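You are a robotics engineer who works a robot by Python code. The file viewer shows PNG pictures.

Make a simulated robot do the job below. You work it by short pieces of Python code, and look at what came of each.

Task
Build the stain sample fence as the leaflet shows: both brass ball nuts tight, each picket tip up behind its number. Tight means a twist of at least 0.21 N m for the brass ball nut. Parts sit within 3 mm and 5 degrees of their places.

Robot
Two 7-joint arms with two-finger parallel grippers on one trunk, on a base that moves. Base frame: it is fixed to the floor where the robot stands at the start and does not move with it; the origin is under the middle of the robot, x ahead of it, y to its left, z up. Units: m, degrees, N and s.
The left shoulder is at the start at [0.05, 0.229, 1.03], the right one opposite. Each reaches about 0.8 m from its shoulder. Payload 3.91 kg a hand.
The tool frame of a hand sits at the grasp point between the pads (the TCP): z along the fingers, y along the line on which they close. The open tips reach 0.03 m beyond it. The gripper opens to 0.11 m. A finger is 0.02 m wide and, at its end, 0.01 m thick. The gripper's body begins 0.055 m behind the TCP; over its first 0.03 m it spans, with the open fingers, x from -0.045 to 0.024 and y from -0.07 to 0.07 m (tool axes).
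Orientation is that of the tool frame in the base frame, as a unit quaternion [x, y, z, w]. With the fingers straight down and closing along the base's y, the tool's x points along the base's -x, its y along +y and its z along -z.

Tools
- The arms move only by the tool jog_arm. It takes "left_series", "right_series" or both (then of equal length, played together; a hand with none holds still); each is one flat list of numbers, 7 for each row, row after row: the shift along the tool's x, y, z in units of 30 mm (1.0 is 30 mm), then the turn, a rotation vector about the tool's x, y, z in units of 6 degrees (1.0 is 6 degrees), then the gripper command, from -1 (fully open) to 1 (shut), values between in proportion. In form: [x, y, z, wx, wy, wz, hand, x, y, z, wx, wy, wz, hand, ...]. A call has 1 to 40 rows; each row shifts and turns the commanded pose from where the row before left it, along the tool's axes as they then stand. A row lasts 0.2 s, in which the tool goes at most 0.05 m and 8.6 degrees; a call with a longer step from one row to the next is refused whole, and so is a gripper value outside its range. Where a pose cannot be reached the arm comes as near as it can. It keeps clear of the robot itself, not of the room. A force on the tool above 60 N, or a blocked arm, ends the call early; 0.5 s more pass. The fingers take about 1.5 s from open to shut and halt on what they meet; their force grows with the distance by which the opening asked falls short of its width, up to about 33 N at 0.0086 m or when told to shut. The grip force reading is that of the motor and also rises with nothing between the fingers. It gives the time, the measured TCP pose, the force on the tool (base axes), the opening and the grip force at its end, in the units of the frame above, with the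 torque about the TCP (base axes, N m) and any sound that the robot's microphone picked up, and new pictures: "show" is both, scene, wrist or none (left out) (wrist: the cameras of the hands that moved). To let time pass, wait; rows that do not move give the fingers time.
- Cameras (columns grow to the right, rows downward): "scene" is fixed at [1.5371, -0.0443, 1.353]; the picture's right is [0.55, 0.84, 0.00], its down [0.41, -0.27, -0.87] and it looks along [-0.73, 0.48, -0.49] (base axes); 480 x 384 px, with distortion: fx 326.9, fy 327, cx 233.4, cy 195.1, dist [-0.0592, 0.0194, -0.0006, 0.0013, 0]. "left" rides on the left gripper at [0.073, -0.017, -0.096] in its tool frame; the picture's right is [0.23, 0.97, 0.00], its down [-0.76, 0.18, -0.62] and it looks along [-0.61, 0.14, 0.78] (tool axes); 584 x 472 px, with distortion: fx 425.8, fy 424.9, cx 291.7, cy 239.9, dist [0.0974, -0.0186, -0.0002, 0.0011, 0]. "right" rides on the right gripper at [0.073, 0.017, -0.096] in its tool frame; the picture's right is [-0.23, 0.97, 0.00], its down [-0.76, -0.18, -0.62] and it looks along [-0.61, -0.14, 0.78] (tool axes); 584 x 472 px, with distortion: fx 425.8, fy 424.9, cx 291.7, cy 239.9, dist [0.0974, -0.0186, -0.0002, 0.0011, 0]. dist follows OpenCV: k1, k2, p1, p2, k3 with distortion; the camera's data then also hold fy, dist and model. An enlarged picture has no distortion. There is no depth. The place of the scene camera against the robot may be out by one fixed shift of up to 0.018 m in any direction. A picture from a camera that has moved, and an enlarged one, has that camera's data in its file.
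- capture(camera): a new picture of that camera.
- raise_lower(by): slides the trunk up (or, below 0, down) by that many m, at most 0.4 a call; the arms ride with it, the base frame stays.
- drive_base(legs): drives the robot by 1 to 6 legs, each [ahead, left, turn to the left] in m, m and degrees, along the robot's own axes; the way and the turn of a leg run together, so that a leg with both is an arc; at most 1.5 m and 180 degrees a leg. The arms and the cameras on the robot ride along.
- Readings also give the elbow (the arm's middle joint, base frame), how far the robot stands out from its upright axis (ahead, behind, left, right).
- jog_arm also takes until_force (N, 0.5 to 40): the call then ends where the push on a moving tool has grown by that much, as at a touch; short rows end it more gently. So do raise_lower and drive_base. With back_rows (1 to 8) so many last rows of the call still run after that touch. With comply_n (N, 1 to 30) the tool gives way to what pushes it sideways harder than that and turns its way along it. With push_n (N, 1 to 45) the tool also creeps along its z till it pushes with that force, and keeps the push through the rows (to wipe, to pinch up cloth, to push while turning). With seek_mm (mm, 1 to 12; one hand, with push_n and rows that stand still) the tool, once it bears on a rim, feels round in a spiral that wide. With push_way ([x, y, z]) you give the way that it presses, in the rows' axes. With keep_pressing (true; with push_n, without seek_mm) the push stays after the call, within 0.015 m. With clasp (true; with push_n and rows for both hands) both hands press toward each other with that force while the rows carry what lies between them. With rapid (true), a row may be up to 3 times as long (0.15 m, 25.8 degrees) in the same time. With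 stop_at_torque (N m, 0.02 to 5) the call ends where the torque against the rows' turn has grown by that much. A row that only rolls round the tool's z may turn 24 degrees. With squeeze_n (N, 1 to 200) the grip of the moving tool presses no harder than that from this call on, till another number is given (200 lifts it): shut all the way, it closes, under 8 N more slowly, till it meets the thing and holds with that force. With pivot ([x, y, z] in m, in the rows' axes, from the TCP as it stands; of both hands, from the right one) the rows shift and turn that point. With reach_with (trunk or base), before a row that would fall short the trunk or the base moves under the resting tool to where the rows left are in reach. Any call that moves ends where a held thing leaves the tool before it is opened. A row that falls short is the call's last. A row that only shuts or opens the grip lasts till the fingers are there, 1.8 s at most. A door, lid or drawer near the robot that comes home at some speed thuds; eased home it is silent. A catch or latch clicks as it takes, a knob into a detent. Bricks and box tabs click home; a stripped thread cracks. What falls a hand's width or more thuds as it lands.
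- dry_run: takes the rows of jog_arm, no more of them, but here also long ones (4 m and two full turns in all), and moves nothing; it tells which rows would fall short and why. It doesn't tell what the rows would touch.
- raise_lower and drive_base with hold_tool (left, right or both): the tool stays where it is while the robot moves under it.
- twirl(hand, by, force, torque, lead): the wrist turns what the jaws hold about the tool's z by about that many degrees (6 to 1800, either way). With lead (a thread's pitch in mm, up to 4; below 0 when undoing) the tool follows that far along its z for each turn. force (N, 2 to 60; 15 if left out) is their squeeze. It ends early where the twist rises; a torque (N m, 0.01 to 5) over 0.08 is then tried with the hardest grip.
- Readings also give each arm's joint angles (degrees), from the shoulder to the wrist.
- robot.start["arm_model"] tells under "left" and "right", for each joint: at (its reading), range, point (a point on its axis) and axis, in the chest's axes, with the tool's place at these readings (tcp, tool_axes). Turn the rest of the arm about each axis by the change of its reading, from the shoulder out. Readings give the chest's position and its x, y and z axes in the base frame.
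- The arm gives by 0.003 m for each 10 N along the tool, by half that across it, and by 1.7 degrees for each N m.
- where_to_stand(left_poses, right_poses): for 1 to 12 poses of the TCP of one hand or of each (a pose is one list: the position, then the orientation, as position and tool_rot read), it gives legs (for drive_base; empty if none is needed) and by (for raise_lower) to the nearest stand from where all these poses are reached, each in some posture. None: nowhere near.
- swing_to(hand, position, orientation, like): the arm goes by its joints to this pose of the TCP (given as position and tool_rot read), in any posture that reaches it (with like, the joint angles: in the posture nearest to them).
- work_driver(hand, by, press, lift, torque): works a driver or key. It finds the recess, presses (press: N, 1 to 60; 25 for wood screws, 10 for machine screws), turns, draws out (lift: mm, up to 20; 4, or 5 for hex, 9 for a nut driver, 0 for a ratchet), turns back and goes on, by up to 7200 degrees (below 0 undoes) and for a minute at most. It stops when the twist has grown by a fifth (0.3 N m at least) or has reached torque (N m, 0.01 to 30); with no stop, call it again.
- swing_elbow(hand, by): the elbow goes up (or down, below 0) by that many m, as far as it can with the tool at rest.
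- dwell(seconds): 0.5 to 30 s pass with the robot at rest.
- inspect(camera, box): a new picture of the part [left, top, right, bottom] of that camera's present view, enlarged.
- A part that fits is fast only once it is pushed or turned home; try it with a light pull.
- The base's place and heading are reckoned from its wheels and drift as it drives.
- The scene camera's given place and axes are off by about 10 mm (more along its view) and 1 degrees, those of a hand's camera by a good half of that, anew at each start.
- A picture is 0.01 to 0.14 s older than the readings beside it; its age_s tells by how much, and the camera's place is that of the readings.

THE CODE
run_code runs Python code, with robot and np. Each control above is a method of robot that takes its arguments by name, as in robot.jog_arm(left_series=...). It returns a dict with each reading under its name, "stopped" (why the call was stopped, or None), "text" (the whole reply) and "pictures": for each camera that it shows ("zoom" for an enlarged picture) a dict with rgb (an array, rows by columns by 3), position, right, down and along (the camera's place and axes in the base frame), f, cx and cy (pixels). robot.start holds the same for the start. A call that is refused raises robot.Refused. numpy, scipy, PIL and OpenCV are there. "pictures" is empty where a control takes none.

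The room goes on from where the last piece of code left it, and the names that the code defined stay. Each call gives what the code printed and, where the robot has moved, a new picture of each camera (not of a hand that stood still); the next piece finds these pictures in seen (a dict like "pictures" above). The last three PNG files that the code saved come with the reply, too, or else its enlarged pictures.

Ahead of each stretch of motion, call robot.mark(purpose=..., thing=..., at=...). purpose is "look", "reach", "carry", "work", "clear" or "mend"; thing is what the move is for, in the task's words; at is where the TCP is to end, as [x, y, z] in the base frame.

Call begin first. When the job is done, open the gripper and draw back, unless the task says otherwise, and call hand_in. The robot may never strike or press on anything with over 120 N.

Request:
begin()

```text
The code runs in /workdir/runs/start0.
time: 0.0
left_position: [0.3595, 0.383, 1.0973]
left_tool_rot: [-0.001, 1.0, 0.001, 0.0]
left_wrist_force: [0.0, 0.3, -0.4]
left_moment: [-0.01, 0.04, -0.01]
left_width: 0.11
left_finger_force: 0.1
left_joint angles: [-5.9, 124.1, 28.3, 97.9, 127.4, -102.8, 22.8]
left_elbow: [0.0846, 0.4804, 1.2101]
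right_position: [0.2863, 0.0321, 1.0991]
right_tool_rot: [0.0, 1.0, -0.001, 0.001]
right_wrist_force: [-0.5, 0.3, 0.0]
right_moment: [0.04, 0.0, 0.02]
right_width: 0.1099
right_finger_force: 0.1
right_joint angles: [111.5, 3.6, -61.3, 96.2, -62.8, 115.2, -75.7]
right_elbow: [0.3346, -0.2322, 1.1539]
trunk travel left (down, up): [-0.25, 0.253]
robot x, y, heading: [-0.003, -0.0024, 0.1]
stands out: [0.405, 0.295, 0.552, 0.295]
chest position: [-0.0005, 0.0008, 1.0296]
chest axes: [[1.0, 0.0, 0.0], [0.0, 1.0, 0.0], [0.0, 0.0, 1.0]]
at 0 s; pictures: scene, right, left
```

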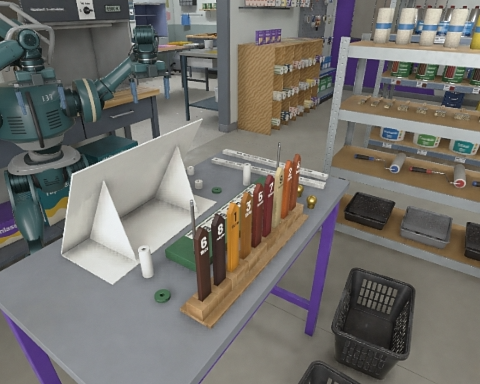

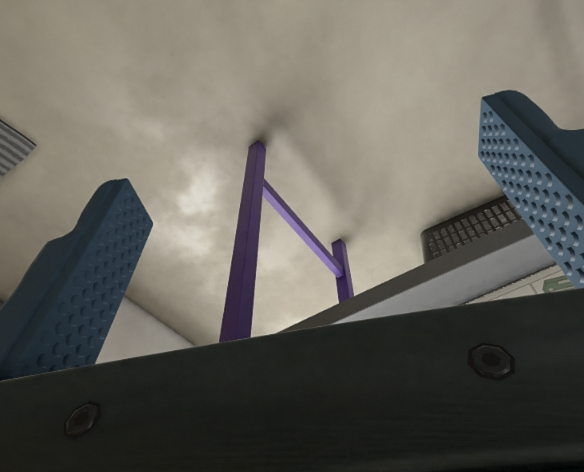

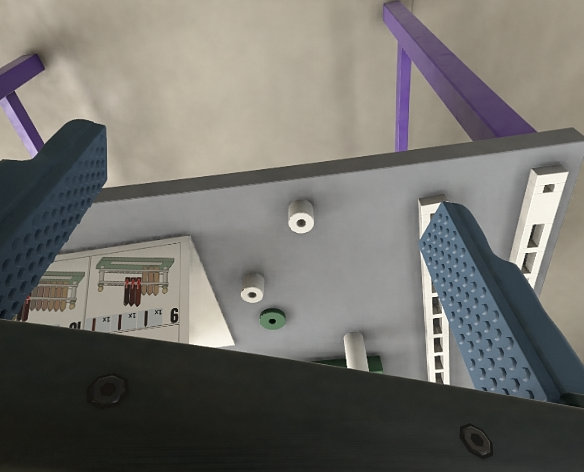

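```python
print(robot.start.keys())
for k,v in robot.start['pictures'].items():
    print(k,{a:b for a,b in v.items() if a!='rgb'})
print(robot.start['arm_model'])
r=robot.inspect(camera='scene',box=[130,130,340,330])
print(r['text'])
r=robot.inspect(camera='scene',box=[170,130,270,230])
r=robot.inspect(camera='scene',box=[240,130,340,230])
```

```text
dict_keys(['stopped', 'text', 'time', 'left_position', 'left_tool_rot', 'left_wrist_force', 'left_moment', 'left_width', 'left_finger_force', 'left_joint angles', 'left_elbow', 'right_position', 'right_tool_rot', 'right_wrist_force', 'right_moment', 'right_width', 'right_finger_force', 'right_joint angles', 'right_elbow', 'trunk travel left (down, up)', 'robot x, y, heading', 'stands out', 'chest position', 'chest axes', 'pictures', 'arm_model'])
scene {'position': array([ 1.5371, -0.0443,  1.353 ]), 'right': array([0.5463, 0.8376, 0.    ]), 'down': array([ 0.4067, -0.2653, -0.8742]), 'along': array([-0.7322,  0.4776, -0.4856]), 'f': 326.9, 'cx': 233.4, 'cy': 195.1, 'fy': 327.0, 'dist': array([-0.0592,  0.0194, -0.0006,  0.0013,  0.    ]), 'model': 'radial', 'age_s': 0.109}
right {'position': array([0.2145, 0.0512, 1.1944]), 'right': array([2.282e-01, 9.736e-01, 1.000e-04]), 'down': array([ 0.7623, -0.1788,  0.6221]), 'along': array([ 0.6057, -0.1418, -0.783 ]), 'f': 425.8, 'cx': 291.7, 'cy': 239.9, 'fy': 424.9, 'dist': array([ 0.0974, -0.0186, -0.0002,  0.0011,  0.    ]), 'model': 'radial', 'age_s': 0.052}
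left {'position': array([0.2884, 0.3674, 1.1928]), 'right': array([-0.2268,  0.974 , -0.0012]), 'down': array([0.7608, 0.1779, 0.6242]), 'along': array([ 0.6081,  0.1407, -0.7813]), 'f': 425.8, 'cx': 291.7, 'cy': 239.9, 'fy': 424.9, 'dist': array([ 0.0974, -0.0186, -0.0002,  0.0011,  0.    ]), 'model': 'radial', 'age_s': 0.047}
{'left': {'at': [-5.87, 124.06, 28.31, 97.91, 127.45, -102.78, 22.81], 'range': [[-66.0, 170.0], [-23.0, 147.0], [-147.0, 147.0], [2.0, 144.0], [-164.0, 164.0], [-115.0, 115.0], [-172.0, 172.0]], 'point': [[0.05, 0.1646, 0.0], [0.05, 0.229, 0.0], [0.0553, 0.3061, 0.0518], [0.0861, 0.4805, 0.1787], [0.1761, 0.46, 0.2118], [0.3596, 0.3831, 0.2569], [0.3596, 0.3831, 0.2019]], 'axis': [[0.0, -1.0, 0.0], [0.9948, 0.0, -0.1023], [-0.0573, -0.8285, -0.5571], [0.3971, 0.493, -0.7741], [-0.8994, 0.377, -0.2213], [-0.3866, -0.9223, -0.0002], [-0.0002, -0.0002, 1.0]], 'slides': [False, False, False, False, False, False, False], 'tcp': [0.3596, 0.3831, 0.0669], 'tool_axes': [[-1.0, -0.0012, -0.0002], [-0.0012, 1.0, 0.0002], [0.0002, 0.0002, -1.0]]}, 'right': {'at': [111.49, 3.63, -61.27, 96.18, -62.8, 115.16, -75.67], 'range': [[-66.0, 170.0], [-23.0, 147.0], [-147.0, 147.0], [2.0, 144.0], [-164.0, 164.0], [-115.0, 115.0], [-172.0, 172.0]], 'point': [[0.05, -0.1646, 0.0], [0.05, -0.229, 0.0], [0.1364, -0.2349, 0.034], [0.3354, -0.2311, 0.1227], [0.3321, -0.1463, 0.1718], [0.2865, 0.0326, 0.2586], [0.2865, 0.0326, 0.2036]], 'axis': [[0.0, -1.0, 0.0], [0.3663, 0.0, -0.9305], [0.9286, -0.0632, 0.3656], [-0.3495, -0.4797, 0.8048], [-0.2237, 0.8769, 0.4255], [-0.969, -0.2471, -0.0002], [0.0001, 0.0004, -1.0]], 'slides': [False, False, False, False, False, False, False], 'tcp': [0.2865, 0.0327, 0.0686], 'tool_axes': [[-1.0, 0.0005, -0.0001], [0.0005, 1.0, 0.0004],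 [0.0001, 0.0004, -1.0]]}}
1.89 times; it has an f, cx and cy of its own
at 0 s; pictures: 002_zoom.png, 003_zoom.png, 004_zoom.png
```

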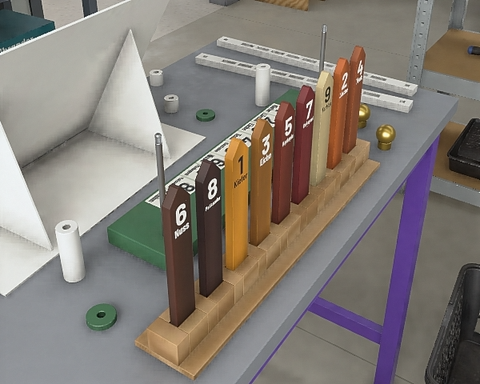

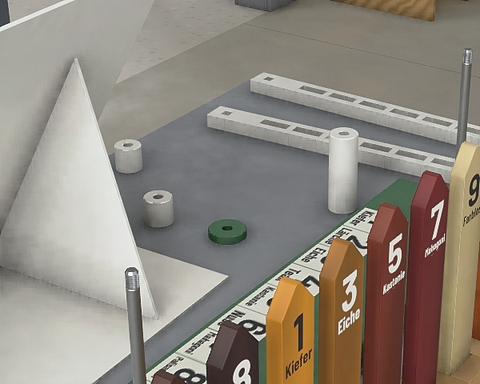

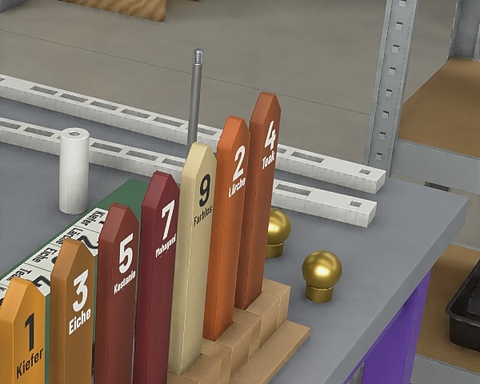

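```python
r=robot.inspect(camera='left',box=[0,200,240,380])
r=robot.inspect(camera='left',box=[220,140,584,420])
r=robot.inspect(camera='scene',box=[0,90,260,384])
```

```text
at 0 s; pictures: 005_zoom.png, 006_zoom.png, 007_zoom.png
```

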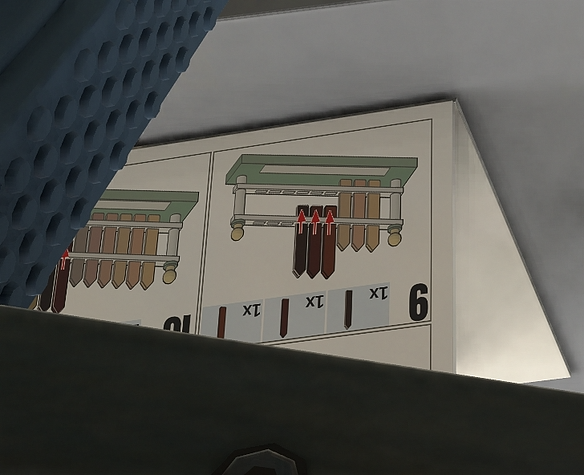

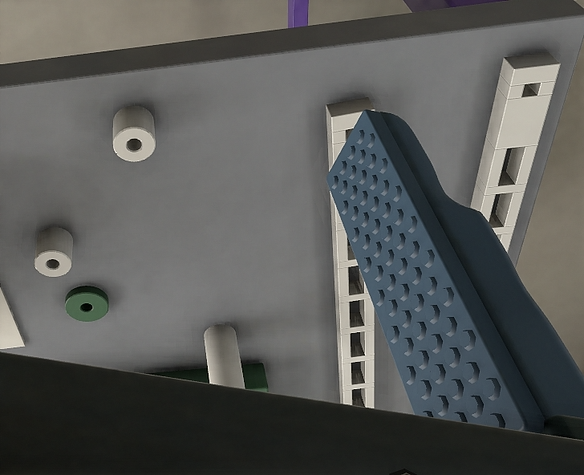

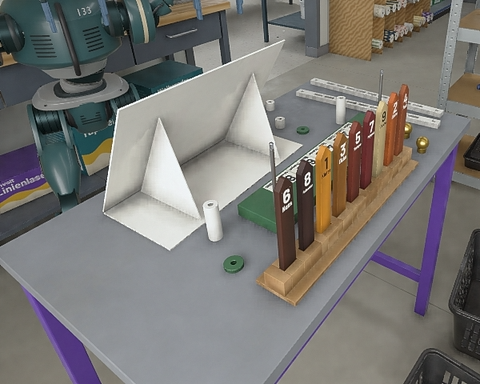

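```python
import cv2, numpy as np
from scipy.spatial.transform import Rotation as Rot
from PIL import Image
np.set_printoptions(precision=4,suppress=True,linewidth=150)
def ray(p,u,v):
    fy=p.get('fy',p['f'])
    if 'dist' in p and p['dist'] is not None:
        K=np.array([[p['f'],0,p['cx']],[0,fy,p['cy']],[0,0,1.]])
        x,y=cv2.undistortPoints(np.array([[[u,v]]],float),K,np.array(p['dist'],float))[0,0]
    else:
        x,y=(u-p['cx'])/p['f'],(v-p['cy'])/fy
    d=x*np.array(p['right'])+y*np.array(p['down'])+np.array(p['along'])
    return np.array(p['position'],float),d/np.linalg.norm(d)
def onz(p,u,v,z):
    o,d=ray(p,u,v); return o+d*(z-o[2])/d[2]
def onplane(p,u,v,pt,n):
    o,d=ray(p,u,v); n=np.array(n,float); return o+d*((np.array(pt)-o)@n)/(d@n)
def tri(*obs):
    A=np.zeros((3,3));b=np.zeros(3);rs=[]
    for p,u,v in obs:
        o,d=ray(p,u,v);M=np.eye(3)-np.outer(d,d);A+=M;b+=M@o;rs.append((o,M))
    X=np.linalg.solve(A,b)
    return X,np.array([np.linalg.norm(M@(X-o)) for o,M in rs])
def proj(p,X):
    X=np.atleast_2d(np.array(X,float))-np.array(p['position'])
    c=np.stack([X@np.array(p['right']),X@np.array(p['down']),X@np.array(p['along'])],1)
    fy=p.get('fy',p['f'])
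    K=np.array([[p['f'],0,p['cx']],[0,fy,p['cy']],[0,0,1.]])
    D=np.array(p['dist'],float) if p.get('dist') is not None else np.zeros(5)
    return cv2.projectPoints(c,np.zeros(3),np.zeros(3),K,D)[0][:,0,:]
def zoom(cam,box):
    return robot.inspect(camera=cam,box=[int(b) for b in box])['pictures']['zoom']
Z3=zoom('scene',[170,130,270,230]); Z6=zoom('left',[220,140,584,420]); Z4=zoom('scene',[240,130,340,230]); Z2=zoom('scene',[130,130,340,330]); Z7=zoom('scene',[0,90,260,384]);Z5=zoom('left',[0,200,240,380])
print({a:b for a,b in Z3.items() if a!='rgb'})
print('short1',tri((Z3,128,143),(Z6,134,145)))
print('short2',tri((Z3,158,194),(Z6,53,264)))
print('washer',tri((Z3,227,228),(Z6,87,307)))
print('rail far hole',tri((Z3,266,78),(Z6,531,90)))
print('leaflet foot corner',tri((Z3,228,276),(Z5,570,378)))
S0=robot.start['pictures']['scene'];L0=robot.start['pictures']['left']
Image.fromarray(S0['rgb']).resize((1440,1152),Image.LANCZOS).save('s.png')
```

```text
{'position': array([ 1.5371, -0.0443,  1.353 ]), 'right': array([0.5463, 0.8376, 0.    ]), 'down': array([ 0.4067, -0.2653, -0.8742]), 'along': array([-0.7322,  0.4776, -0.4856]), 'f': 1250.3, 'cx': 291.7, 'cy': 249.9, 'age_s': 0.109}
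short1 (array([0.5254, 0.4295, 0.8578]), array([0.0024, 0.0024]))
short2 (array([0.6371, 0.4017, 0.8564]), array([0.001, 0.001]))
washer (array([0.6963, 0.437 , 0.8381]), array([0.0006, 0.0006]))
rail far hole (array([0.441 , 0.6386, 0.8531]), array([0.0019, 0.0019]))
leaflet foot corner (array([0.7617, 0.3988, 0.8331]), array([0., 0.]))
at 0 s; pictures: s.png
```

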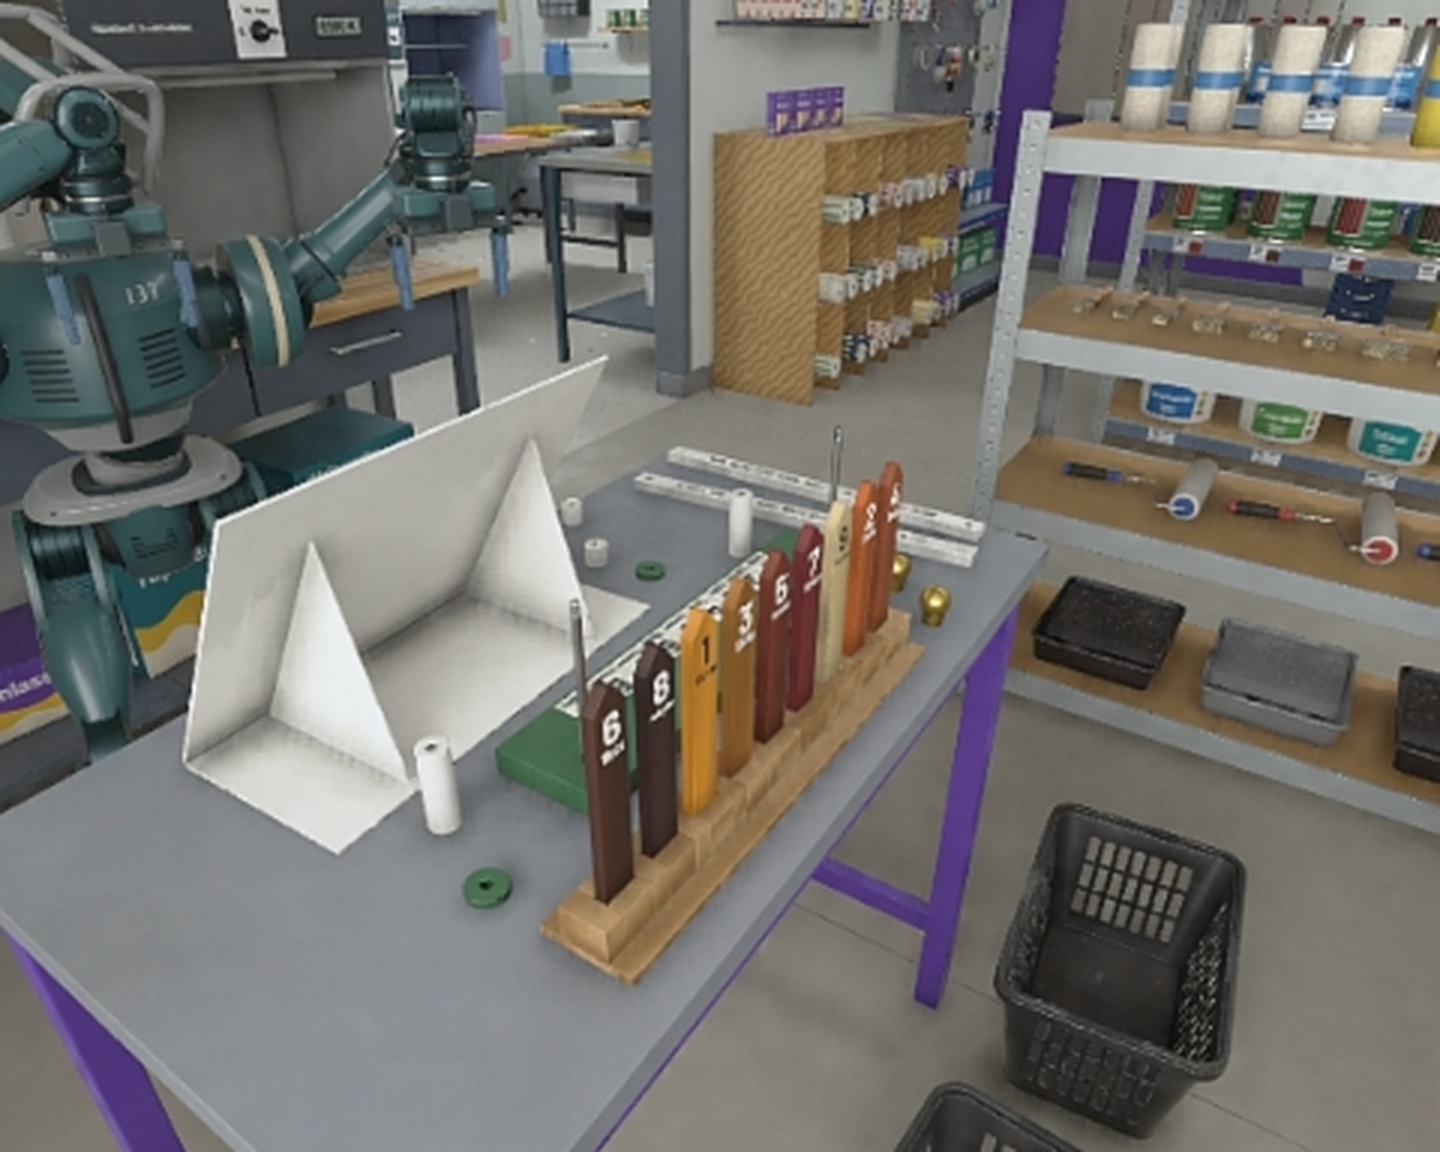

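```python
ZT=0.83
def s3(u,v,z=ZT): return onz(S0,(u+.5)/3-.5,(v+.5)/3-.5,z)
for n,uv in dict(tab_far_left=(1047,548),tab_near_right=(0,815),tabfar=(575,1150),leafA=(188,765),leafB=(338,852),leafC=(648,605),spacerR=(443,826),washerR=(487,892),spacerL=(741,552),
  base_nr=(497,776),base_fr=(585,812),rack_a=(542,932),rack_b=(634,985),rack_c=(924,650),nut1=(933,620),nut2=(898,588),railA0=(637,490),railA1=(972,566),railB0=(668,465),railB1=(980,541)).items():
    print(n,s3(*uv))
print('left cam table edge',onz(L0,110,187,ZT),onz(L0,580,142,ZT),onz(L0,190,236,ZT))
# top-down rectification of scene
def ortho(p,z,x0,x1,y0,y1,res=0.001):
    xs=np.arange(x1,x0,-res);ys=np.arange(y1,y0,-res)
    X,Y=np.meshgrid(xs,ys,indexing='ij')
    uv=proj(p,np.stack([X.ravel(),Y.ravel(),np.full(X.size,z)],1)).reshape(X.shape+(2,)).astype(np.float32)
    return cv2.remap(p['rgb'],uv[...,0],uv[...,1],cv2.INTER_CUBIC)
Image.fromarray(ortho(S0,ZT,0.3,1.3,-0.4,0.9)).save('o.png')
```

```text
tab_far_left [0.8947 0.8654 0.83  ]
tab_near_right [ 0.7576 -0.1983  0.83  ]
tabfar [1.2408 0.0666 0.83  ]
leafA [ 0.7719 -0.0593  0.83  ]
leafB [0.942  0.0207 0.83  ]
leafC [0.7519 0.4004 0.83  ]
spacerR [0.9574 0.0972 0.83  ]
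washerR [1.0388 0.0996 0.83  ]
spacerL [0.7047 0.5544 0.83  ]
base_nr [0.9248 0.1556 0.83  ]
base_fr [1.0022 0.1964 0.83  ]
rack_a [1.0926 0.117  0.83  ]
rack_b [1.1637 0.1479 0.83  ]
rack_c [0.9768 0.5833 0.83  ]
nut1 [0.9401 0.632  0.83  ]
nut2 [0.8697 0.6487 0.83  ]
railA0 [0.4799 0.5429 0.83  ]
railA1 [0.8778 0.7558 0.83  ]
railB0 [0.4271 0.6237 0.83  ]
railB1 [0.8378 0.8121 0.83  ]
left cam table edge [0.5467 0.2447 0.83  ] [0.404  0.6565 0.83  ] [0.5905 0.3248 0.83  ]
at 0 s; pictures: o.png
```

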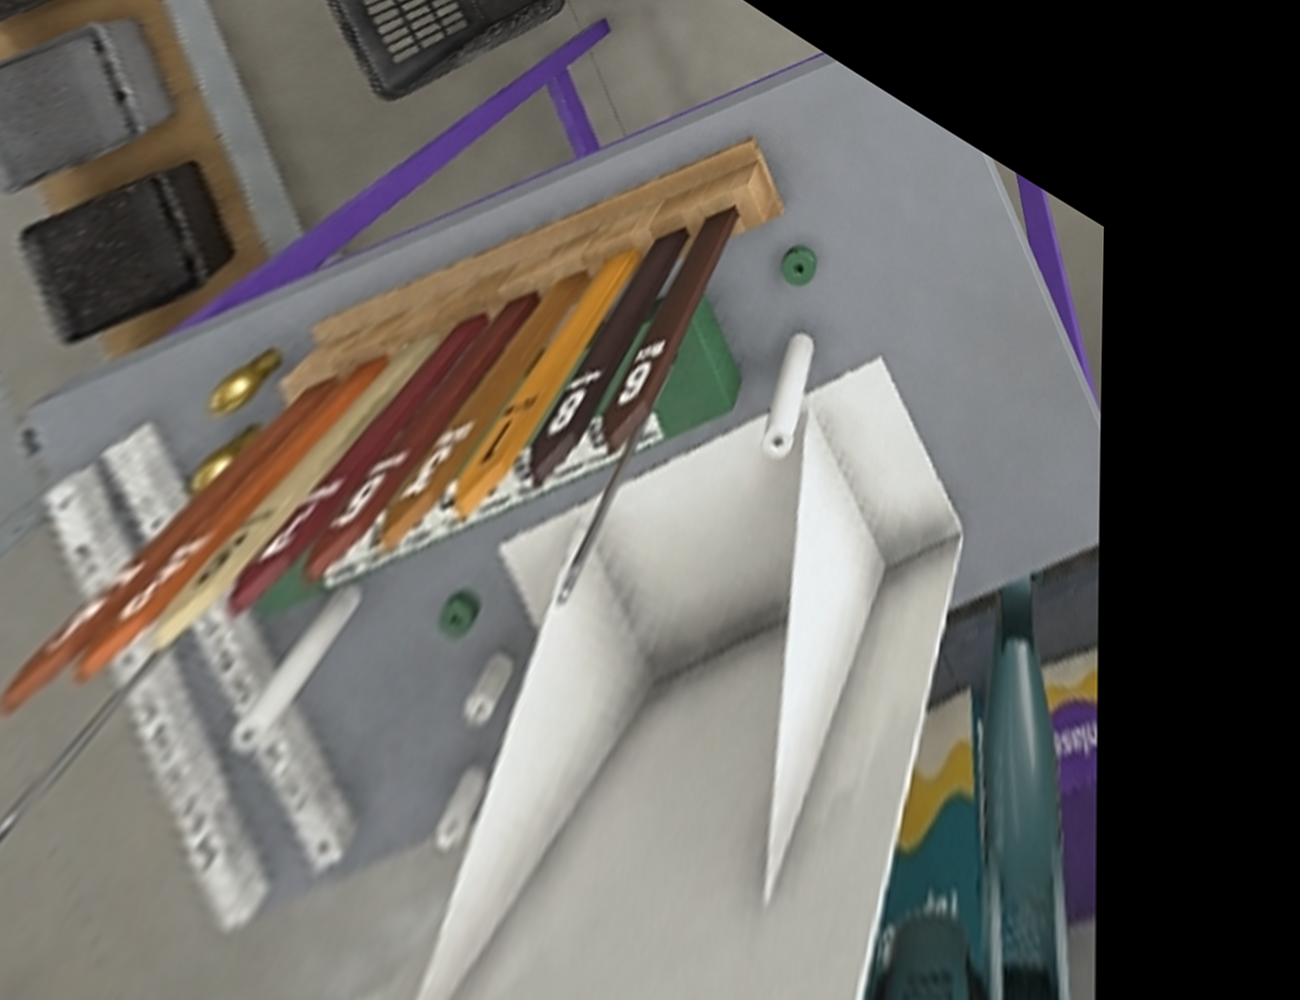

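```python
def sp(u,v): return ((u+.5)/3-.5,(v+.5)/3-.5)
A=s3(188,765);B=s3(338,852);C=s3(648,605)
vdir=(C-B)/np.linalg.norm(C-B);print('v',vdir,np.degrees(np.arctan2(-vdir[0],vdir[1])))
print('leaf top right',onplane(S0,*sp(217,521),A,vdir))
print('leaf top left',onplane(S0,*sp(607,357),C,vdir))
ra=s3(634,985);rc=s3(924,650);vr=(rc-ra)/np.linalg.norm(rc-ra);print('rack',vr,np.degrees(np.arctan2(-vr[0],vr[1])))
ur=np.array([vr[1],-vr[0],0]);mid=(s3(542,932)+ra)/2
for n,uv in dict(p6=(607,682),p8=(655,643),p1=(703,610),p4=(892,462),p6b=(615,898)).items(): print(n,onplane(S0,*sp(*uv),mid,ur))
e1=s3(575,1150);e2=s3(1047,548);ve=(e2-e1)/np.linalg.norm(e2-e1);print('table',np.degrees(np.arctan2(-ve[0],ve[1])))
# floor things
for n,uv in dict(legfl=(927,1005),basket=(1140,1135),basket2=(1005,1065),shelfleg=(962,690),shelf_r=(1440,835)).items(): print(n,s3(*uv,z=0))
print('legs from left cam',onz(L0,395,10,0),onz(L0,402,5,0),onz(L0,35,60,0))
R0=robot.start['pictures']['right']
print('legs from right cam',onz(R0,258,143,0),onz(R0,339,241,0), 'basket',onz(R0,424,235,0.25))

ST={}
def upd(r):
    for k,v in r.items():
        if k not in('pictures','text'): ST[k]=v
    return r
upd(robot.start)
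def pose(h): return np.array(ST[h+'_position'],float),Rot.from_quat(ST[h+'_tool_rot'])
RD=Rot.from_quat([0,1,0,0])
def ori(yaw,pitch=0,roll=0):
    # yaw about base z; pitch>0 leans the fingertips ahead (away from camera side); roll about tool z
    return Rot.from_euler('z',yaw,degrees=True)*Rot.from_euler('y',-pitch,degrees=True)*RD*Rot.from_euler('z',roll,degrees=True)
print(ori(0,30).as_matrix())
CAM={'left':(np.array([0.073,-0.017,-0.096]),),'right':(np.array([0.073,0.017,-0.096]),)}
CT={}
for h in('left','right'):
    p,R=pose(h);c=robot.start['pictures'][h]
    CT[h]={k:R.inv().apply(np.array(c[k])-(p if k=='position' else 0)) for k in('position','right','down','along')}
    CT[h].update({k:c[k] for k in('f','fy','cx','cy','dist')})
def camat(h,p,R):
    c=dict(CT[h]);
    for k in('right','down','along'): c[k]=R.apply(c[k])
    c['position']=np.array(p)+R.apply(CT[h]['position']);return c
print(CT)
```

```text
v [-0.4477  0.8942  0.    ] 26.59406978772375
leaf top right [0.8953 0.0025 1.0881]
leaf top left [0.7174 0.3831 1.0918]
rack [-0.3945  0.9189  0.    ] 23.23681575770685
p6 [1.1134 0.1667 1.0283]
p8 [1.0947 0.2104 1.03  ]
p1 [1.0736 0.2594 1.0275]
p4 [0.9552 0.5352 1.0312]
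p6b [1.1154 0.1621 0.8568]
table 23.424439064659076
legfl [0.8652 0.8297 0.    ]
basket [1.1974 0.9272 0.    ]
basket2 [1.0108 0.852  0.    ]
shelfleg [0.2666 1.5299 0.    ]
shelf_r [1.1538 1.9588 0.    ]
legs from left cam [0.4557 0.6644 0.    ] [0.4423 0.6768 0.    ] [ 0.7851 -0.2037  0.    ]
legs from right cam [ 0.7507 -0.1788  0.    ] [ 1.1821 -0.0012  0.    ] basket [1.012  0.2421 0.25  ]
[[-0.866  0.     0.5  ]
 [ 0.     1.     0.   ]
 [-0.5    0.    -0.866]]
{'left': {'position': array([ 0.0711, -0.0153, -0.0955]), 'right': array([0.2249, 0.9744, 0.0031]), 'down': array([-0.7612,  0.1776, -0.6238]), 'along': array([-0.6084,  0.1379,  0.7816]), 'f': 425.8, 'fy': 424.9, 'cx': 291.7, 'cy': 239.9, 'dist': array([ 0.0974, -0.0186, -0.0002,  0.0011,  0.    ])}, 'right': {'position': array([ 0.0716,  0.0189, -0.0955]), 'right': array([-0.2282,  0.9736, -0.0016]), 'down': array([-0.7635, -0.18  , -0.6202]), 'along': array([-0.6041, -0.1402,  0.7845]), 'f': 425.8, 'fy': 424.9, 'cx': 291.7, 'cy': 239.9, 'dist': array([ 0.0974, -0.0186, -0.0002,  0.0011,  0.    ])}}
at 0 s; pictures: none, as the robot has not moved
```

```python
from scipy.spatial.transform import Slerp
AM=robot.start['arm_model']
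def fk(h,q,chest=None,axes=None):
    m=AM[h];R=np.eye(3);t=np.zeros(3);pts=[]
    for i in range(7):
        a=np.array(m['axis'][i]);a=a/np.linalg.norm(a);p=np.array(m['point'][i])
        pts.append(R@p+t)
        Ri=Rot.from_rotvec(a*np.radians(q[i]-m['at'][i])).as_matrix()
        t=R@(p-Ri@p)+t;R=R@Ri
    tcp=R@np.array(m['tcp'])+t;TR=R@np.array(m['tool_axes']).T
    c=np.array(ST['chest position']) if chest is None else np.array(chest);Ax=np.array(ST['chest axes']).T if axes is None else axes
    return (Ax@np.array(pts+[tcp]).T).T+c,Ax@TR
def mkrows(p0,R0,wps,g0,vmax=0.045,wmax=8.0,blend=0.04,ease=True,nmin=1):
    """wps: list of (p,R,g). returns rows (n,7) and poses; corners are rounded"""
    P=[np.array(p0,float)]+[np.array(w[0],float) for w in wps];Rs=[R0]+[w[1] for w in wps];G=[g0]
    for w in wps: G.append(G[-1] if len(w)<3 or w[2] is None else w[2])
    L=[max(np.linalg.norm(P[i+1]-P[i])/vmax,np.degrees((Rs[i].inv()*Rs[i+1]).magnitude())/wmax,1e-3) for i in range(len(wps))]
    s=np.concatenate([[0],np.cumsum(L)]);T=s[-1]
    sl=Slerp(s,Rot.concatenate(Rs));P=np.array(P)
    def at(x): return np.array([np.interp(x,s,P[:,k]) for k in range(3)])
    if ease and T>1.5:
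        n=int(np.ceil(T+1.3));w=np.ones(n);w[0]=0.45;w[-1]=0.3
        if n>4:w[-2]=0.75
        w=w/w.sum()*T
        while w.max()>1.0:
            w=np.insert(w,len(w)//2,w.max());w=w/w.sum()*T
    else:
        n=max(nmin,int(np.ceil(T)));w=np.full(n,T/n)
    xs=np.minimum(np.cumsum(w),T);xs[-1]=T
    b=blend/vmax;poses=[]
    for x in xs:
        hb=min(b,x,T-x)
        pp=np.mean([at(y) for y in np.linspace(x-hb,x+hb,9)],0) if hb>1e-6 else at(x)
        poses.append((pp,sl([x])[0],float(np.interp(x,s,G))))
    return poses2rows(p0,R0,poses),poses
def poses2rows(p0,R0,poses):
    rows=[];p,R=np.array(p0,float),R0
    for pp,RR,g in poses:
        rows.append(list(R.inv().apply(pp-p)/0.03)+list(np.degrees((R.inv()*RR).as_rotvec())/6)+[float(np.clip(g,-1,1))]);p,R=pp,RR
    return np.array(rows)
GR={'left':-1.0,'right':-1.0}
def gw(w): return 1-2*w/0.11
def brief(r,hs=('left','right')):
    print('t',r['time'],'stopped:',r['stopped'])
    for h in hs:
        if h+'_position' in r: print(' ',h,'p',r[h+'_position'],'q',r[h+'_tool_rot'],'F',r[h+'_wrist_force'],'M',r.get(h+'_moment'),'w',r[h+'_width'],'gf',r[h+'_finger_force'],'\n    J',r.get(h+'_joint angles'),'el',r.get(h+'_elbow'))
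def go(h,wps,dry=False,show='wrist',vmax=0.045,wmax=8.0,blend=0.04,ease=True,nmin=1,tail=0,quiet=False,**kw):
    p0,R0=pose(h)
    rows,poses=mkrows(p0,R0,wps,GR[h],vmax,wmax,blend,ease,nmin)
    if tail: rows=np.vstack([rows]+[[0,0,0,0,0,0,rows[-1,6]]]*tail)
    ser={h+'_series':[float(x) for x in rows.ravel()]}
    if dry:
        r=robot.dry_run(**ser);print(len(rows),'rows;',r['text']);return r
    r=upd(robot.jog_arm(**ser,show=show,**kw));GR[h]=rows[-1,6]
    if not quiet:
        brief(r,(h,))
        p,R=pose(h);print('  err',(p-poses[-1][0])*1000,np.degrees((R*poses[-1][1].inv()).as_rotvec()))
    return r
LEAF=np.array([[0.5905,0.3248,.83],[0.772,-0.059,.83],[0.895,0.0025,1.088],[0.717,0.383,1.09]])
for p,y,pi in [((0.36,-0.12,1.12),40,35),((0.36,-0.08,1.15),35,35),((0.36,-0.1,1.15),40,40)]:
    print(proj(camat('right',p,ori(y,pi)),LEAF).round().tolist())
go('right',[((0.36,-0.1,1.15),ori(40,40))],dry=True)
print(fk('right',ST['right_joint angles']))
```

```text
[[456.0, 109.0], [151.0, 134.0], [183.0, 339.0], [457.0, 306.0]]
[[462.0, 71.0], [147.0, 112.0], [188.0, 317.0], [470.0, 281.0]]
[[439.0, 51.0], [120.0, 78.0], [164.0, 291.0], [436.0, 255.0]]
9 rows; every row is in reach
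(array([[ 0.0495, -0.1638,  1.0296],
       [ 0.0495, -0.2282,  1.0296],
       [ 0.1359, -0.2341,  1.0636],
       [ 0.3349, -0.2301,  1.1523],
       [ 0.3315, -0.1453,  1.2014],
       [ 0.2858,  0.0336,  1.288 ],
       [ 0.2858,  0.0336,  1.233 ],
       [ 0.2859,  0.0335,  1.098 ]]), array([[-1.    , -0.0006,  0.0006],
       [-0.0006,  1.    , -0.0011],
       [-0.0006, -0.0011, -1.    ]]))
at 0 s; pictures: scene
```

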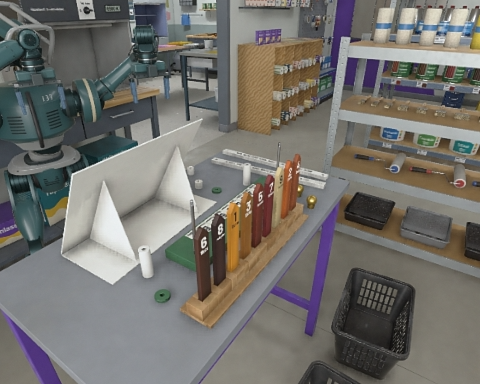

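```python
robot.mark(purpose='look',thing='leaflet',at=[0.36,-0.1,1.15])
r=go('right',[((0.36,-0.1,1.15),ori(38,40))])
LF=r['pictures']['right']
```

```text
t 2.3 stopped: None
  right p [0.3598, -0.1004, 1.1478] q [-0.306, 0.888, 0.112, 0.326] F [0.6, 0.0, -0.8] M [0.01, 0.04, 0.01] w 0.1099 gf 0.1 
    J [115.4, 44.7, -60.0, 119.2, -76.9, 91.1, -135.1] el [0.2558, -0.4344, 1.1394]
  err [-0.2 -0.4 -2.2] [ 0.1615 -0.2625  0.0148]
at 2 s; pictures: scene, right
```

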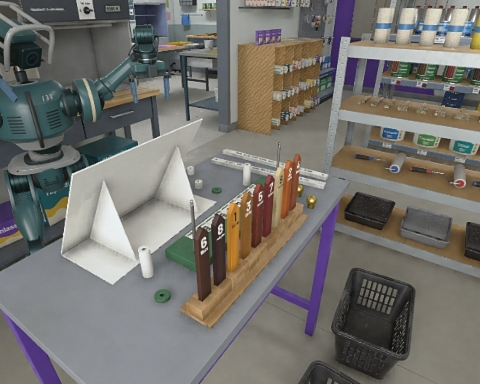

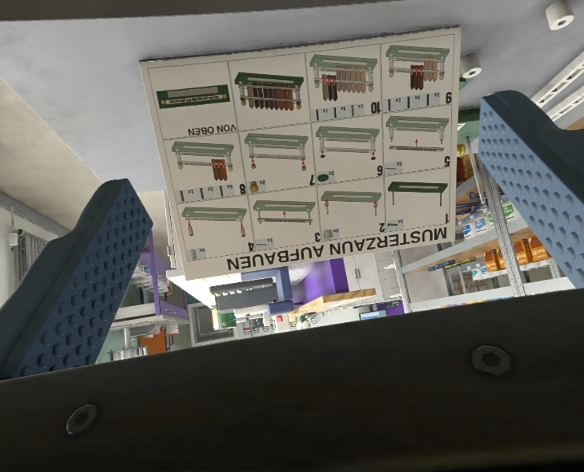

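```python
def zrot(cam,box,k=2):
    z=zoom(cam,box);return np.rot90(z['rgb'],k)
cs=[(420,198),(350,205),(284,213),(215,221),(419,133),(349,142),(279,150),(205,158),(420,70),(346,78),(270,88),(190,97)]
ims=[zrot('right',[u-49,v-40,u+49,v+40]) for u,v in cs]
for i in range(3):
    a=ims[4*i:4*i+4]
    Image.fromarray(np.vstack([np.hstack(a[:2]),np.hstack(a[2:])])).save(f'lf{i}.png')
```

```text
at 2 s; pictures: lf0.png, lf1.png, lf2.png
```

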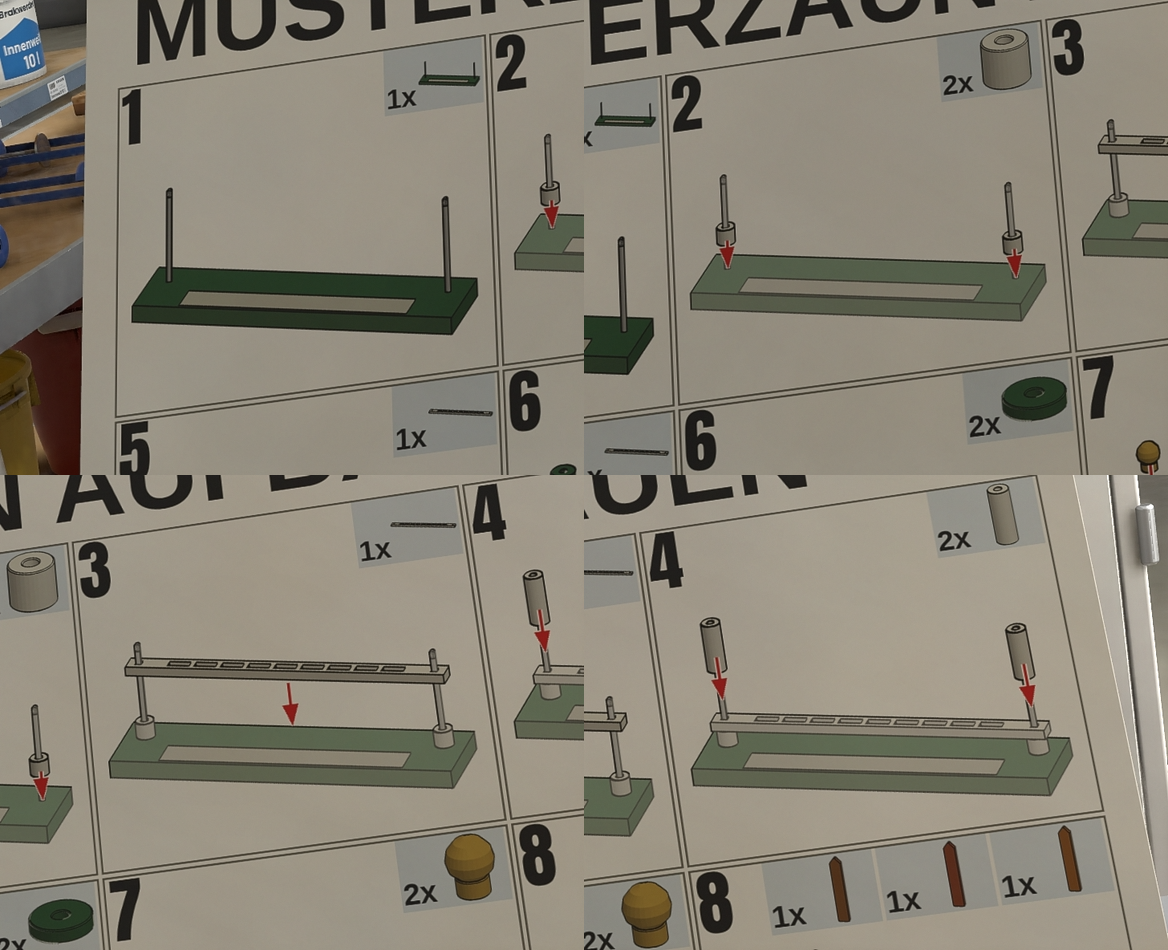

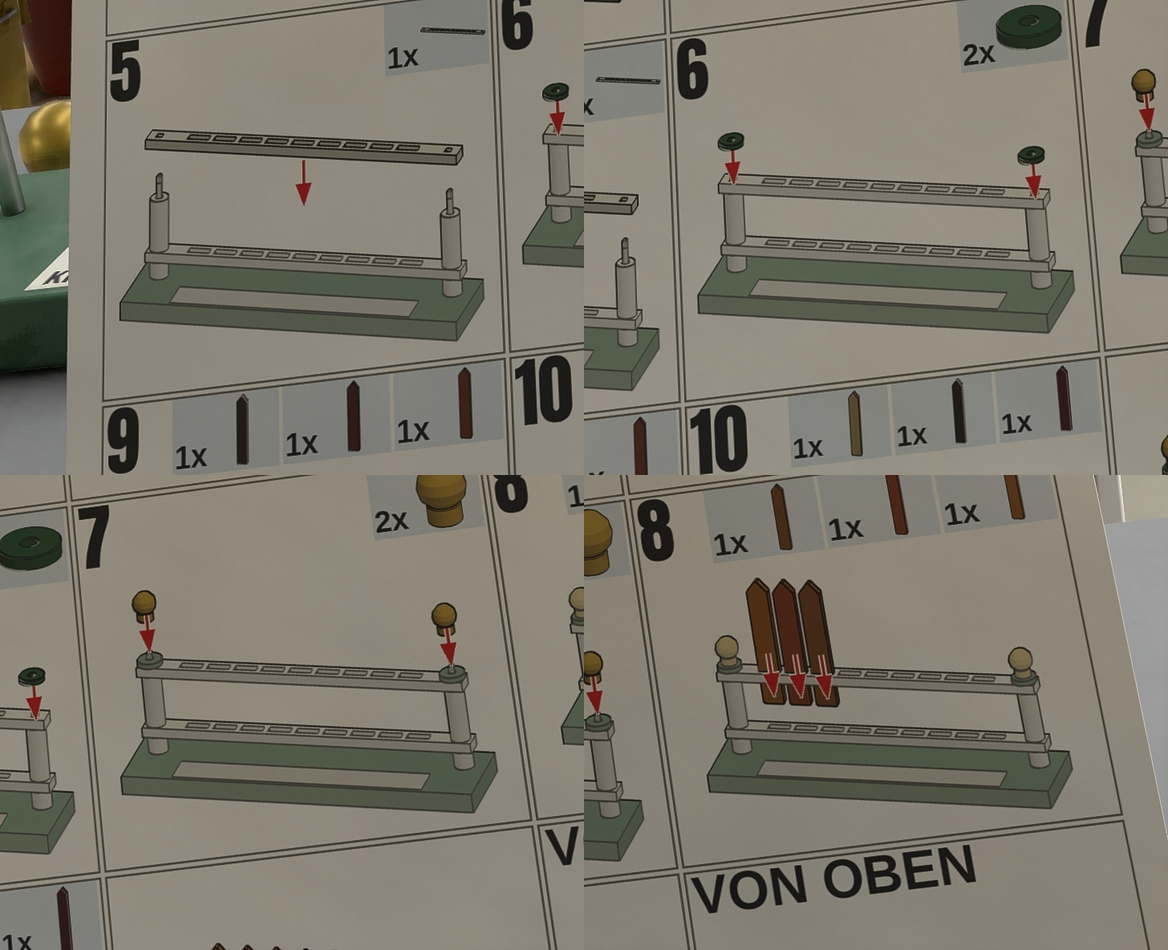

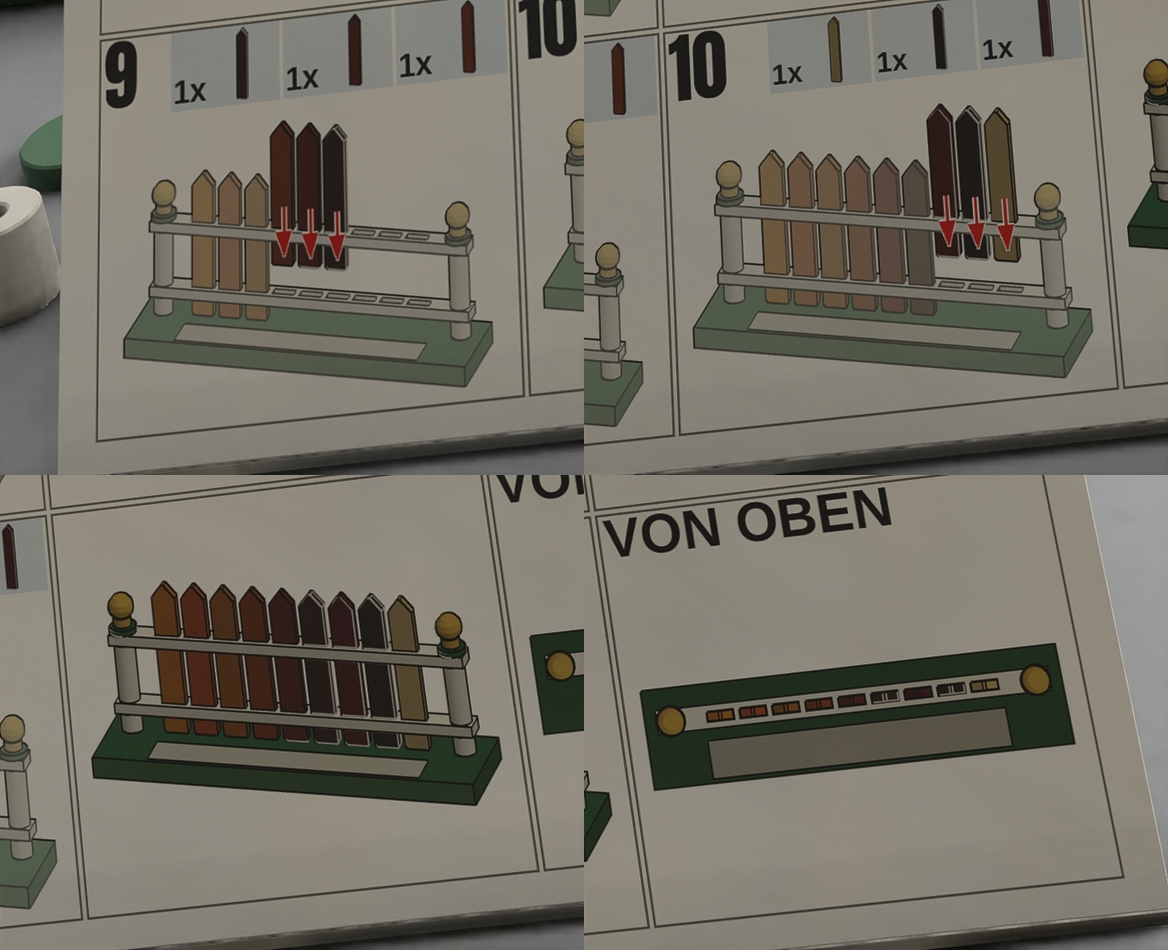

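```python
def zsave(cam,box,name=None,rot=False):
    z=zoom(cam,box)
    if name: Image.fromarray(z['rgb']).save(name)
    return z
Za=zsave('scene',[135,235,215,310],'a.png')
Zb=zsave('scene',[160,190,240,265],'b.png')
Zc=zsave('right',[440,0,584,170],'c.png')
print(Za['rgb'].shape,Zb['rgb'].shape,Zc['rgb'].shape)
```

```text
(384, 480, 3) (384, 480, 3) (475, 584, 3)
at 2 s; pictures: a.png, b.png, c.png
```

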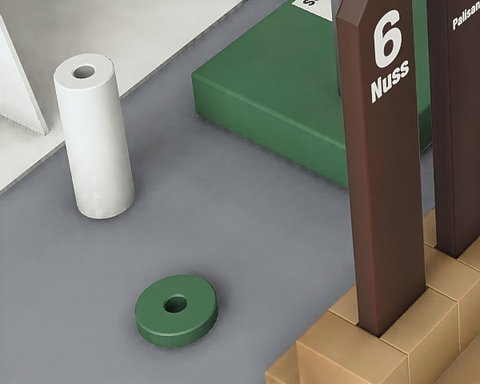

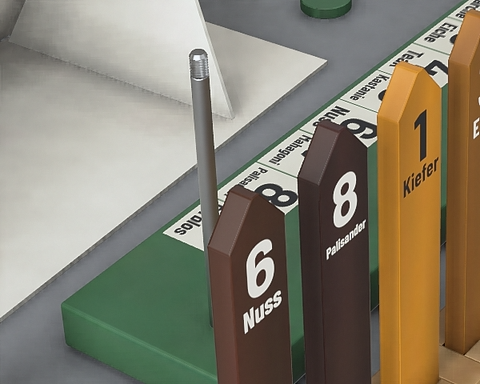

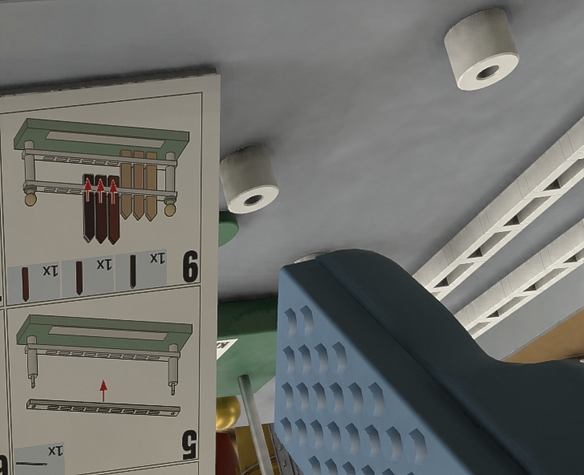

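```python
TH=np.radians(23.4);U=np.array([np.cos(TH),np.sin(TH),0]);V=np.array([-np.sin(TH),np.cos(TH),0]);EZ=np.array([0,0,1.])
def T(p): p=np.array(p);return np.stack([p@U,p@V,p[...,2]],-1)
def W(u,v,z): return u*U+v*V+z*EZ
print('short1',tri((Zc,488,73),(Z6,134,145)),tri((Z3,128,143),(Zc,488,73)))
print('short2',tri((Zc,254,200),(Z6,53,264)),tri((Z3,158,194),(Zc,254,200)))
print('leaf corner',tri((Zc,220,73),(Z5,456,99)))
def size(p,u1,v1,u2,v2,X):
    d=(np.array(X)-p['position'])@p['along'];return np.hypot(u1-u2,v1-v2)*d/p['f']
def vert(p,u,v,X):
    # point on the vertical through X nearest to ray
    o,d=ray(p,u,v);n=np.array([d[0],d[1],0]);return onplane(p,u,v,X,n)
b=onz(Za,105,204,ZT);t=vert(Za,84,72,b);print('long spacer',T(b),T(t),size(Za,54,76,114,68,t),size(Za,73,73,95,71,t))
w=onz(Za,175.5,304,ZT+0.007);print('washer',T(w),size(Za,135,310,217,298,w),size(Za,164,305,187,302,w))
c=onz(Za,196,115,ZT);ct=vert(Za,192,73,c);print('base corner',T(c),T(ct))
rb=onz(Zb,216,325,ct[2]);rt=vert(Zb,198,52,rb);print('rodR',T(rb),T(rt),size(Zb,193,110,212,108,rt),T(vert(Zb,200,80,rb)))
s1=tri((Zc,488,73),(Z6,134,145))[0];print('short dia',size(Z6,113,145,156,145,s1),size(Z6,126,145,142,145,s1))
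Zd=zsave('scene',[250,135,330,199],'a.png')
Ze=zsave('scene',[270,165,350,229],'b.png')
Zf=zsave('scene',[170,265,250,329],'c.png')
```

```text
short1 (array([0.5233, 0.4336, 0.844 ]), array([0.0108, 0.0108])) (array([0.5112, 0.4311, 0.8454]), array([0.0054, 0.0054]))
short2 (array([0.6319, 0.4031, 0.8469]), array([0.0109, 0.0109])) (array([0.6229, 0.4052, 0.8438]), array([0.0051, 0.0051]))
leaf corner (array([0.581 , 0.3246, 0.8247]), array([0.0096, 0.0096]))
long spacer [ 0.9189 -0.29    0.83  ] [ 0.9193 -0.2896  0.9055] 0.02617647368790974 0.009553077907576053
washer [ 0.994  -0.3207  0.837 ] 0.03455202152435302 0.009670511732732645
base corner [ 0.9099 -0.2218  0.83  ] [ 0.9104 -0.2213  0.8557]
rodR [ 0.9815 -0.1934  0.8557] [ 0.982  -0.1929  1.0021] 0.008064967100847231 [ 0.982  -0.1929  0.9883]
short dia 0.025859071647005367 0.009621980147722928
at 2 s; pictures: a.png, b.png, c.png
```

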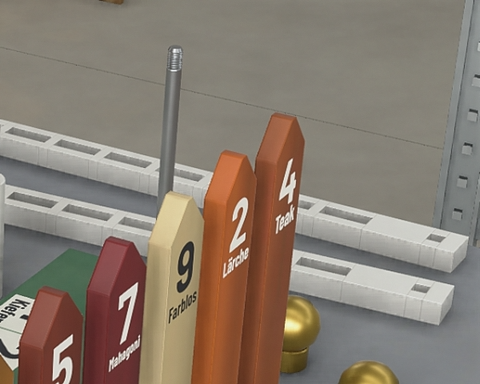

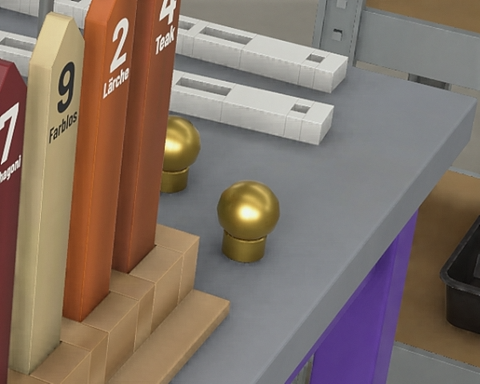

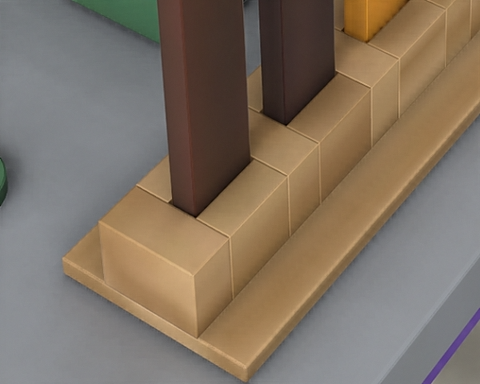

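```python
import time
L1=robot.capture(camera='left')['pictures']['left']
robot.mark(purpose='reach',thing='short spacer (trunk up, to reach over the leaflet)',at=[0.36,0.383,1.34])
r=upd(robot.raise_lower(by=0.245));print(r['text'])
Zg=zsave('scene',[0,0,200,290],'a.png')
```

```text
time: 5.8
left_position: [0.3597, 0.3822, 1.3409]
left_tool_rot: [-0.001, 1.0, 0.001, 0.0]
left_wrist_force: [0.2, 1.6, -0.3]
left_moment: [-0.01, 0.02, 0.0]
left_width: 0.11
left_finger_force: 0.0
left_joint angles: [-6.0, 123.9, 28.5, 98.0, 127.4, -102.8, 22.9]
left_elbow: [0.0852, 0.4815, 1.4526]
right_position: [0.3603, -0.0995, 1.3934]
right_tool_rot: [-0.307, 0.887, 0.114, 0.324]
right_wrist_force: [0.6, 0.3, 0.1]
right_moment: [-0.02, 0.04, -0.01]
right_width: 0.1099
right_finger_force: 0.0
right_joint angles: [115.6, 44.6, -60.3, 119.2, -76.8, 91.0, -135.0]
right_elbow: [0.2581, -0.4312, 1.3835]
trunk travel left (down, up): [-0.495, 0.008]
robot x, y, heading: [-0.003, -0.0024, 0.1]
stands out: [0.422, 0.295, 0.553, 0.504]
chest position: [0.0001, -0.0002, 1.2756]
chest axes: [[1.0, 0.0, 0.0], [0.0, 1.0, 0.0], [0.0, 0.0, 1.0]]
at 6 s; pictures: scene, right, left, a.png
```

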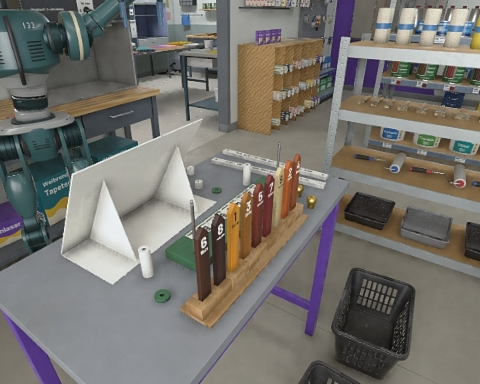

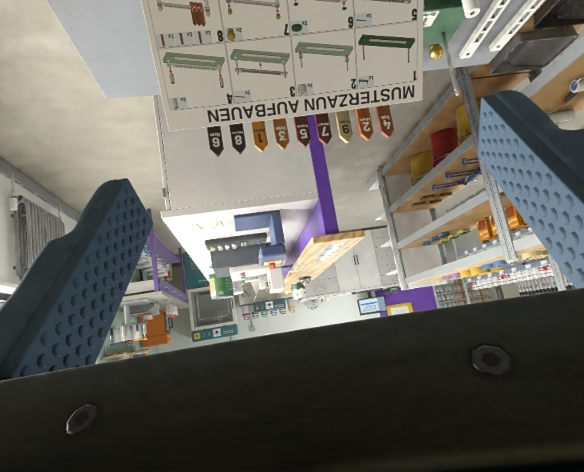

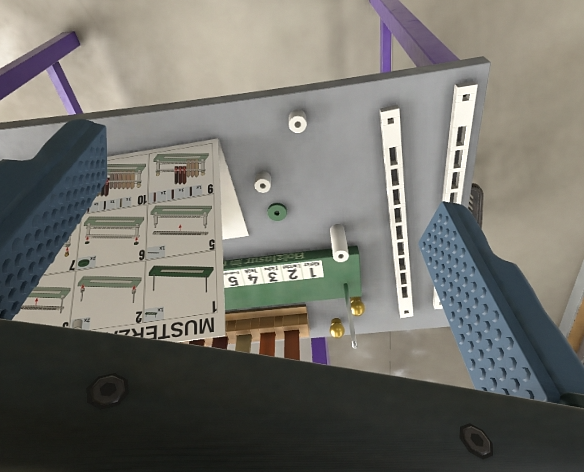

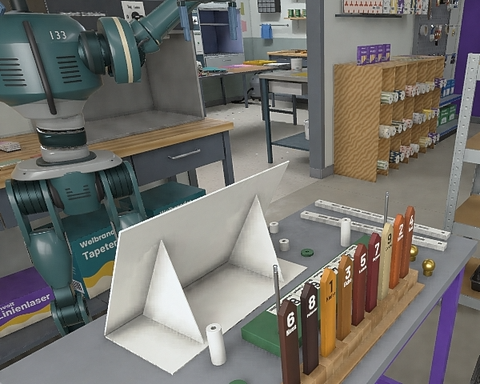

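```python
L2=seen['left'];R2=seen['right']
Zh=zsave('scene',[0,100,130,260])
im=cv2.resize(Zh['rgb'],None,fx=2,fy=2,interpolation=cv2.INTER_CUBIC)
for y,col in((0.0,(255,255,0)),(0.1,(255,0,0))):
  for z in (0.6,0.7,0.8,0.9,1.0):
    for x in(0,0.05,0.1,0.15,0.2,0.25):
        u,v=proj(Zh,[x,y,z])[0]*2
        cv2.circle(im,(int(u),int(v)),2,col,-1)
        if x==0.25: cv2.putText(im,f'{z}',(int(u)+4,int(v)),0,0.4,col,1)
Image.fromarray(im).save('a.png')
def Q(R): return [float(x) for x in R.as_quat()]
def PS(p,R): return [float(x) for x in p]+Q(R)
lp=[PS(W(1.087,0.11,1.0),ori(23.4+90)),PS(W(1.087,0.11,1.17),ori(23.4+90)),PS(W(0.653,0.186,0.86),ori(23.4)),PS(W(1.114,0.207,0.865),ori(23.4,25))]
rp=[PS(W(1.087,-0.29,1.0),ori(23.4+90)),PS(W(0.994,-0.32,0.86),ori(23.4))]
print(robot.where_to_stand(left_poses=lp,right_poses=rp)['text'])
```

```text
legs: None
by: None
at 6 s; pictures: scene, a.png
```

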